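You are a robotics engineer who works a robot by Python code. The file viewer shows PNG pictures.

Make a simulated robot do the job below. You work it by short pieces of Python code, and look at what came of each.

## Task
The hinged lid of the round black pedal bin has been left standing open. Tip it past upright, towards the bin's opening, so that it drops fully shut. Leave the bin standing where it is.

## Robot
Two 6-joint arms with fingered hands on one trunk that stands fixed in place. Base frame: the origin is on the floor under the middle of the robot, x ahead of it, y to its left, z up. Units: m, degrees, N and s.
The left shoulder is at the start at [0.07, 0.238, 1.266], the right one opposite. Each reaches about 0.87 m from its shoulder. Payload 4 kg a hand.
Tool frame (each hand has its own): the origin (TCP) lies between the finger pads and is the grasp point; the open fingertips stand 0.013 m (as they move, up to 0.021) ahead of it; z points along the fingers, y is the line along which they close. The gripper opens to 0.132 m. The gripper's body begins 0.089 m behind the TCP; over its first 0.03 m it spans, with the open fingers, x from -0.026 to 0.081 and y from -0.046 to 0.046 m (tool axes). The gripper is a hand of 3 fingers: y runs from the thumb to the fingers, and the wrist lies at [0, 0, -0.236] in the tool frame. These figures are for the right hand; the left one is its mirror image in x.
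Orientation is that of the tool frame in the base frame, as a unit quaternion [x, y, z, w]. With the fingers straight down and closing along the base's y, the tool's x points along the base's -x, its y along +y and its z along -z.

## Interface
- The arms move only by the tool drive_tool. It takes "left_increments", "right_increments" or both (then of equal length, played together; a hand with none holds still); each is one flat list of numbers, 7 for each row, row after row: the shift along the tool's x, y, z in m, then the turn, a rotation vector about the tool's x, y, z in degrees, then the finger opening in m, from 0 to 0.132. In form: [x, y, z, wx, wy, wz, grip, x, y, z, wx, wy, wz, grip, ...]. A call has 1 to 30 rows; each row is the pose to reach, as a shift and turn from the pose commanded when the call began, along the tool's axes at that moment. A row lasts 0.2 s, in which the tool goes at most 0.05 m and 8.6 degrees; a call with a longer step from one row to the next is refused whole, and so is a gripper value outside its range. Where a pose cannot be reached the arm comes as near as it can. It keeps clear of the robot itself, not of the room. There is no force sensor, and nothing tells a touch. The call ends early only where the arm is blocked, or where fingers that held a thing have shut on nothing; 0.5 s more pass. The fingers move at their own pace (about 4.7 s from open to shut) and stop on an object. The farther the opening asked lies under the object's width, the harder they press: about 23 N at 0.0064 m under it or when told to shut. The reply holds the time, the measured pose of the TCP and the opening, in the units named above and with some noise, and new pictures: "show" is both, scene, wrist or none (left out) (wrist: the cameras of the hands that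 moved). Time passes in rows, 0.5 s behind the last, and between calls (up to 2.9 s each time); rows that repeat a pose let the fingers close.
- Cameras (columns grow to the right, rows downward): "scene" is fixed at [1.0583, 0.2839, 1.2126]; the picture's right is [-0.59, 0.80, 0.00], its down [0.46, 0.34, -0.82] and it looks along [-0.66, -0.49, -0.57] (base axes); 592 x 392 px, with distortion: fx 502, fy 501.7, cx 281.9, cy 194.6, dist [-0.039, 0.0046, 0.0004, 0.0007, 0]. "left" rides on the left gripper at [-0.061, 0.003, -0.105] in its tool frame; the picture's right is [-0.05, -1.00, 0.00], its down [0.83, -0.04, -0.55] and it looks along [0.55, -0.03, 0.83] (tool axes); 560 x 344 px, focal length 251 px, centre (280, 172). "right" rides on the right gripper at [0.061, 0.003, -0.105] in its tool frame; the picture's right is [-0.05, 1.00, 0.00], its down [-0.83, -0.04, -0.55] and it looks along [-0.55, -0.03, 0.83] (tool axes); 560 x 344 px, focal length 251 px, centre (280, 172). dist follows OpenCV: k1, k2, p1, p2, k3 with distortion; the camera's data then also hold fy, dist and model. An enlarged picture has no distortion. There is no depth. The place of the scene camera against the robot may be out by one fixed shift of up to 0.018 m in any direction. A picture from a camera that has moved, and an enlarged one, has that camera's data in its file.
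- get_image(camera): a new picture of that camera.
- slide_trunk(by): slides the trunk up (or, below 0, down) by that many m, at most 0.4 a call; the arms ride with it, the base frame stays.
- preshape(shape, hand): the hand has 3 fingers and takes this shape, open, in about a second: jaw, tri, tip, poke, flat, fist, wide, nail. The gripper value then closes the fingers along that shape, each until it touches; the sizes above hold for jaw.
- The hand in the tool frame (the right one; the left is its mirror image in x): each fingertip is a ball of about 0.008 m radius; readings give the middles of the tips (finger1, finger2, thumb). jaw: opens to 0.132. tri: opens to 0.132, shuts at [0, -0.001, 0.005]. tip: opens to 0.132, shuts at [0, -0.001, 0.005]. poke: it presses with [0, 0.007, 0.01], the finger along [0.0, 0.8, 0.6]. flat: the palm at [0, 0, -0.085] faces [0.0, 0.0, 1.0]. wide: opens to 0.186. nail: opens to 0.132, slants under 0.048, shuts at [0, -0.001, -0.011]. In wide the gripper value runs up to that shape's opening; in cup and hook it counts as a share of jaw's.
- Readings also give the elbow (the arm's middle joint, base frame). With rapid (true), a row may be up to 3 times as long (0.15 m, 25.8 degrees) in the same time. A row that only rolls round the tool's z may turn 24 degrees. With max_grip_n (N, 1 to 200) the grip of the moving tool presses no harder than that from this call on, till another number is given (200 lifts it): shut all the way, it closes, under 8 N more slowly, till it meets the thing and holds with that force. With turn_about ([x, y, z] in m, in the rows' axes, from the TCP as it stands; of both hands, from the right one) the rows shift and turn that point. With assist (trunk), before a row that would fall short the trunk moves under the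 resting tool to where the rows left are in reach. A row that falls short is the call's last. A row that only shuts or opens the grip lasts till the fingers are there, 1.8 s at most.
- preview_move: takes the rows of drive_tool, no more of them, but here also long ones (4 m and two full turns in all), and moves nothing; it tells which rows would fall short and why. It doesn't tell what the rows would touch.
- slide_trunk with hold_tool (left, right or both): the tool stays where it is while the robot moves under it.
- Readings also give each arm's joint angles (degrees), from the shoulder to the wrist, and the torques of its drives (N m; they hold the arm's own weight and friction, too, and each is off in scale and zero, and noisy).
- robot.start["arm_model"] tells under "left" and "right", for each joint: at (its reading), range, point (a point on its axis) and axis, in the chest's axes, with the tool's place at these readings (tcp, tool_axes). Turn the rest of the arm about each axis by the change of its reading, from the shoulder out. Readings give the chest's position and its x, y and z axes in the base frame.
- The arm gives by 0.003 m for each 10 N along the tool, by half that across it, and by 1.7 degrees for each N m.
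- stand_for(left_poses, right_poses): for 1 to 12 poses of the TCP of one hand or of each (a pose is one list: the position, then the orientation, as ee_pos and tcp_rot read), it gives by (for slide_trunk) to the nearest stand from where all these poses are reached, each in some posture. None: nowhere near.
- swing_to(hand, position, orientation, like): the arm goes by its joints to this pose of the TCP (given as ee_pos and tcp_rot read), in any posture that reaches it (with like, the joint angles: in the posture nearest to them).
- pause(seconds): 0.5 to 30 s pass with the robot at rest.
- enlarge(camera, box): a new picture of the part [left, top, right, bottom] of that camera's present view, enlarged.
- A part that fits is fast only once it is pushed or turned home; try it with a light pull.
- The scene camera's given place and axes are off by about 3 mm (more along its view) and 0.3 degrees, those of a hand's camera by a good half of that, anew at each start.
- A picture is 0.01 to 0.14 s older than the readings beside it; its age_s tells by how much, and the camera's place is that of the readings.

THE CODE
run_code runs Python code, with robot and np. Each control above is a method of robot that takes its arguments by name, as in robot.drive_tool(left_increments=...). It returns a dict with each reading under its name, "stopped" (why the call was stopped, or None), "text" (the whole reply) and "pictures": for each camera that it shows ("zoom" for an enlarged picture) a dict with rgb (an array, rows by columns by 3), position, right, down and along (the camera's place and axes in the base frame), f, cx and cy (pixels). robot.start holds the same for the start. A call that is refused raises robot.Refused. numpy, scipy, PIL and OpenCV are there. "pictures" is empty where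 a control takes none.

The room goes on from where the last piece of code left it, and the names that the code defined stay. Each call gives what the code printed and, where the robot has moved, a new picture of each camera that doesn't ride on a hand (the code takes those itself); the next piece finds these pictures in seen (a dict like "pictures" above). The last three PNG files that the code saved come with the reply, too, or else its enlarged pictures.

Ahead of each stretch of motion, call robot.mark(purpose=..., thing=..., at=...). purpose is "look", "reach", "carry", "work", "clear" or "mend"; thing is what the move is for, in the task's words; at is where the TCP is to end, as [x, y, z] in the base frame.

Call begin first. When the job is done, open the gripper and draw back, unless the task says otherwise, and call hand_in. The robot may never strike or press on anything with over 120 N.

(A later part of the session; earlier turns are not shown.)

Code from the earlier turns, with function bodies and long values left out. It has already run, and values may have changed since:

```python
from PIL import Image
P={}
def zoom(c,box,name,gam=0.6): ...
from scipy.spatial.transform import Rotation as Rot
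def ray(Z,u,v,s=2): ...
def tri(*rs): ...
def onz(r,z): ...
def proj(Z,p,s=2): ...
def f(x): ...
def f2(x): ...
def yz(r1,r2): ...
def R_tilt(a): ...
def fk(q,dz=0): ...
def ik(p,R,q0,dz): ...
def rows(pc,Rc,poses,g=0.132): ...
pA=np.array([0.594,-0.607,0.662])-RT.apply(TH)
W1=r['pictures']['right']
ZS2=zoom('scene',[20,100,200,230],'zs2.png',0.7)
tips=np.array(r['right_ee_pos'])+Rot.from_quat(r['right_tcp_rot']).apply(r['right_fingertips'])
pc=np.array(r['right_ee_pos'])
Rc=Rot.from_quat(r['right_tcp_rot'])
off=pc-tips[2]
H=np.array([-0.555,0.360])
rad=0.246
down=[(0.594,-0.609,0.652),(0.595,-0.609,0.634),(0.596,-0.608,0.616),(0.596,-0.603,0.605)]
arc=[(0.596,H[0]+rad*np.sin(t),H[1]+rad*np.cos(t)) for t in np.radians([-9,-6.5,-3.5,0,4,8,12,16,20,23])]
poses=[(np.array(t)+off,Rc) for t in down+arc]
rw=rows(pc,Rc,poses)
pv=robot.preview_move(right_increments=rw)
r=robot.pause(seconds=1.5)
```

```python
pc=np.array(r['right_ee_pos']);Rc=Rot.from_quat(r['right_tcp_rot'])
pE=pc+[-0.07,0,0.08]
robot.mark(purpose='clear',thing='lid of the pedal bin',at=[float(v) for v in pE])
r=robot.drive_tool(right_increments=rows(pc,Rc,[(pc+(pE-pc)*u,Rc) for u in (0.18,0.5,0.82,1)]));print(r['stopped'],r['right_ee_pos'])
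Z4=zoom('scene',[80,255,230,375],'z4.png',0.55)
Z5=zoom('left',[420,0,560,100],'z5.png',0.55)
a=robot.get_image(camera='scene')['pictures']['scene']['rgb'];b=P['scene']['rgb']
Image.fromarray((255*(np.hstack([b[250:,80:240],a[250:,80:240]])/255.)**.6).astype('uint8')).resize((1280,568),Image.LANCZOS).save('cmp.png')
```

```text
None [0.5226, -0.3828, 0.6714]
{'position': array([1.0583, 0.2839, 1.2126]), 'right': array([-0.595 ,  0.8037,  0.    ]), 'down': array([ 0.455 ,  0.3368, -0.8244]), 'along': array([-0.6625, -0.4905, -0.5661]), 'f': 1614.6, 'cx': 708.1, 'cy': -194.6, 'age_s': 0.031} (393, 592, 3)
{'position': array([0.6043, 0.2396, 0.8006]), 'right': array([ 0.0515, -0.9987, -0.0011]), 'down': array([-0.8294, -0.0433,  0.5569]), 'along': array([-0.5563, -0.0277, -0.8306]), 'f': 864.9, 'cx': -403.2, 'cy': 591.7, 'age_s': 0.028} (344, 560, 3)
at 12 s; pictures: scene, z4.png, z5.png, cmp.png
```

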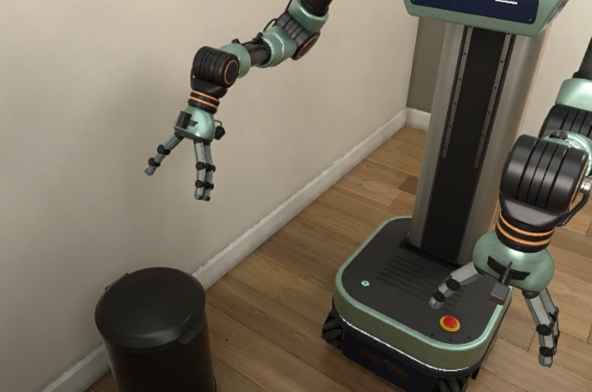

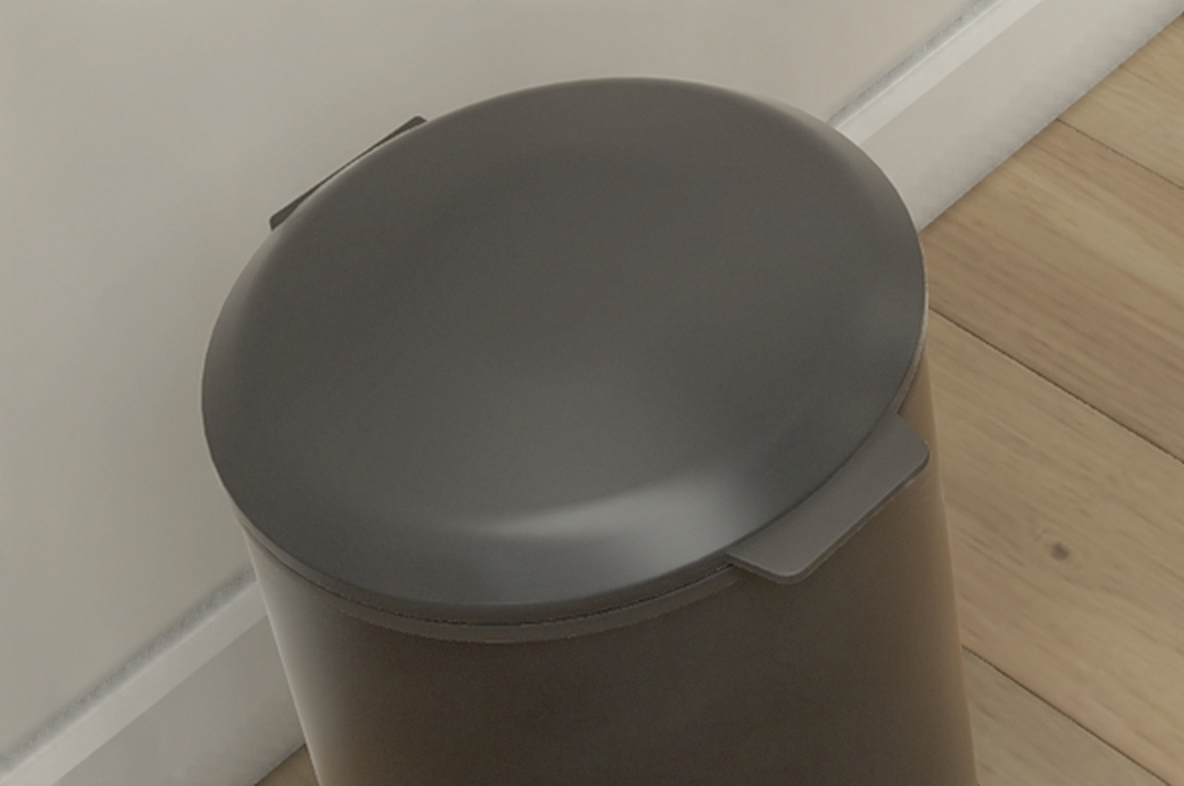

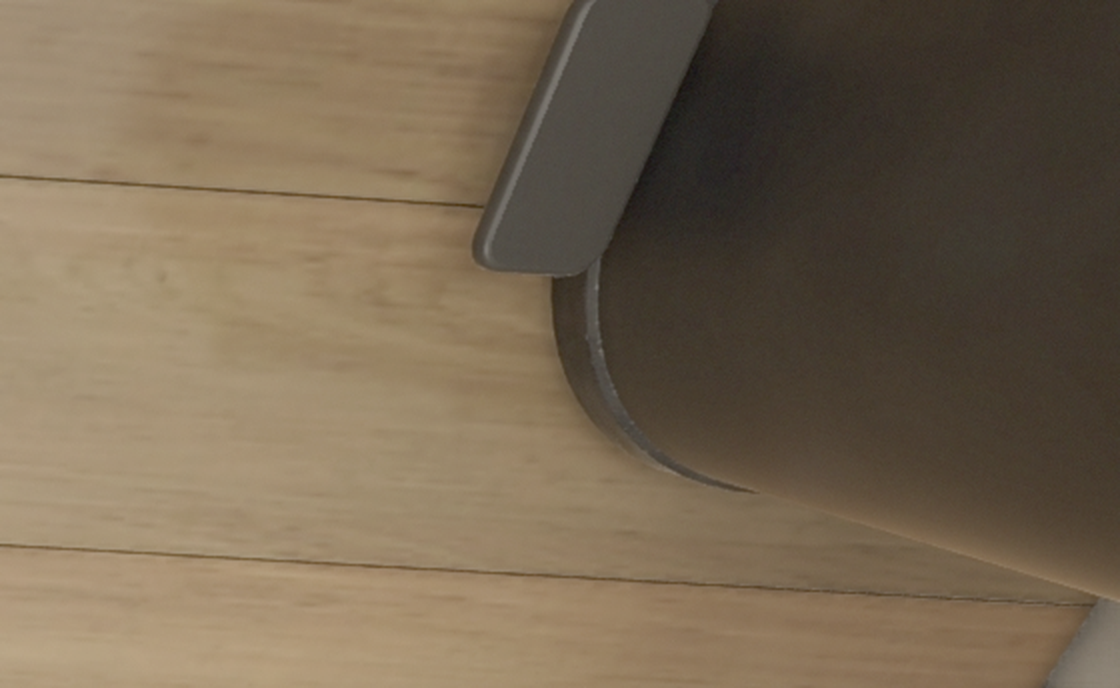

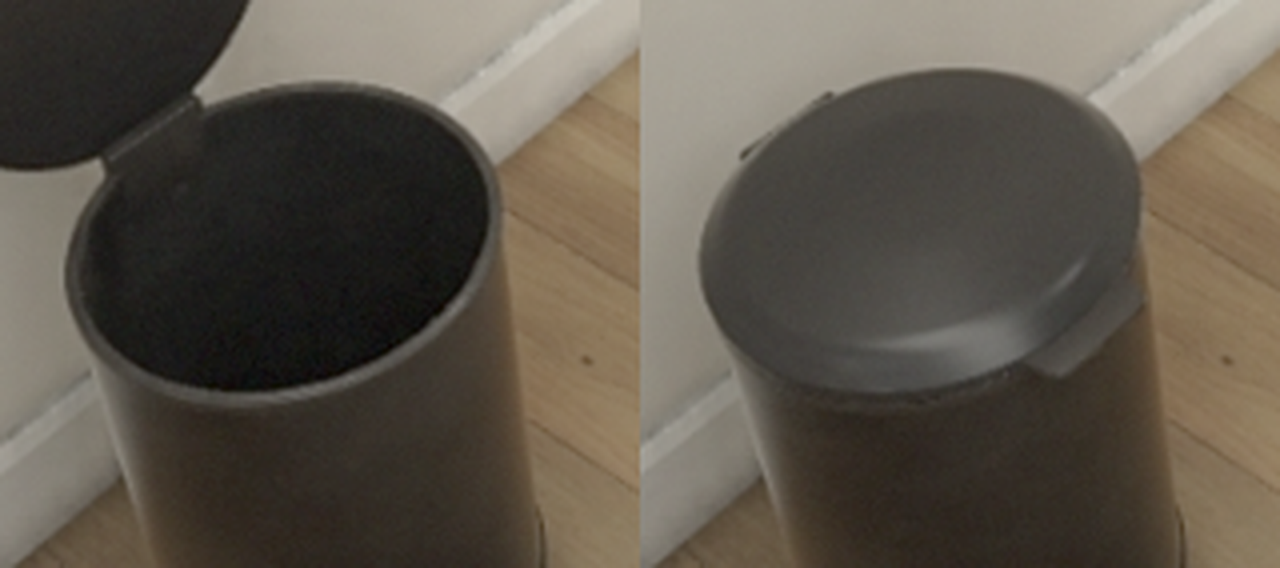

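Request:
hand_in()

```text
Handed in.
```

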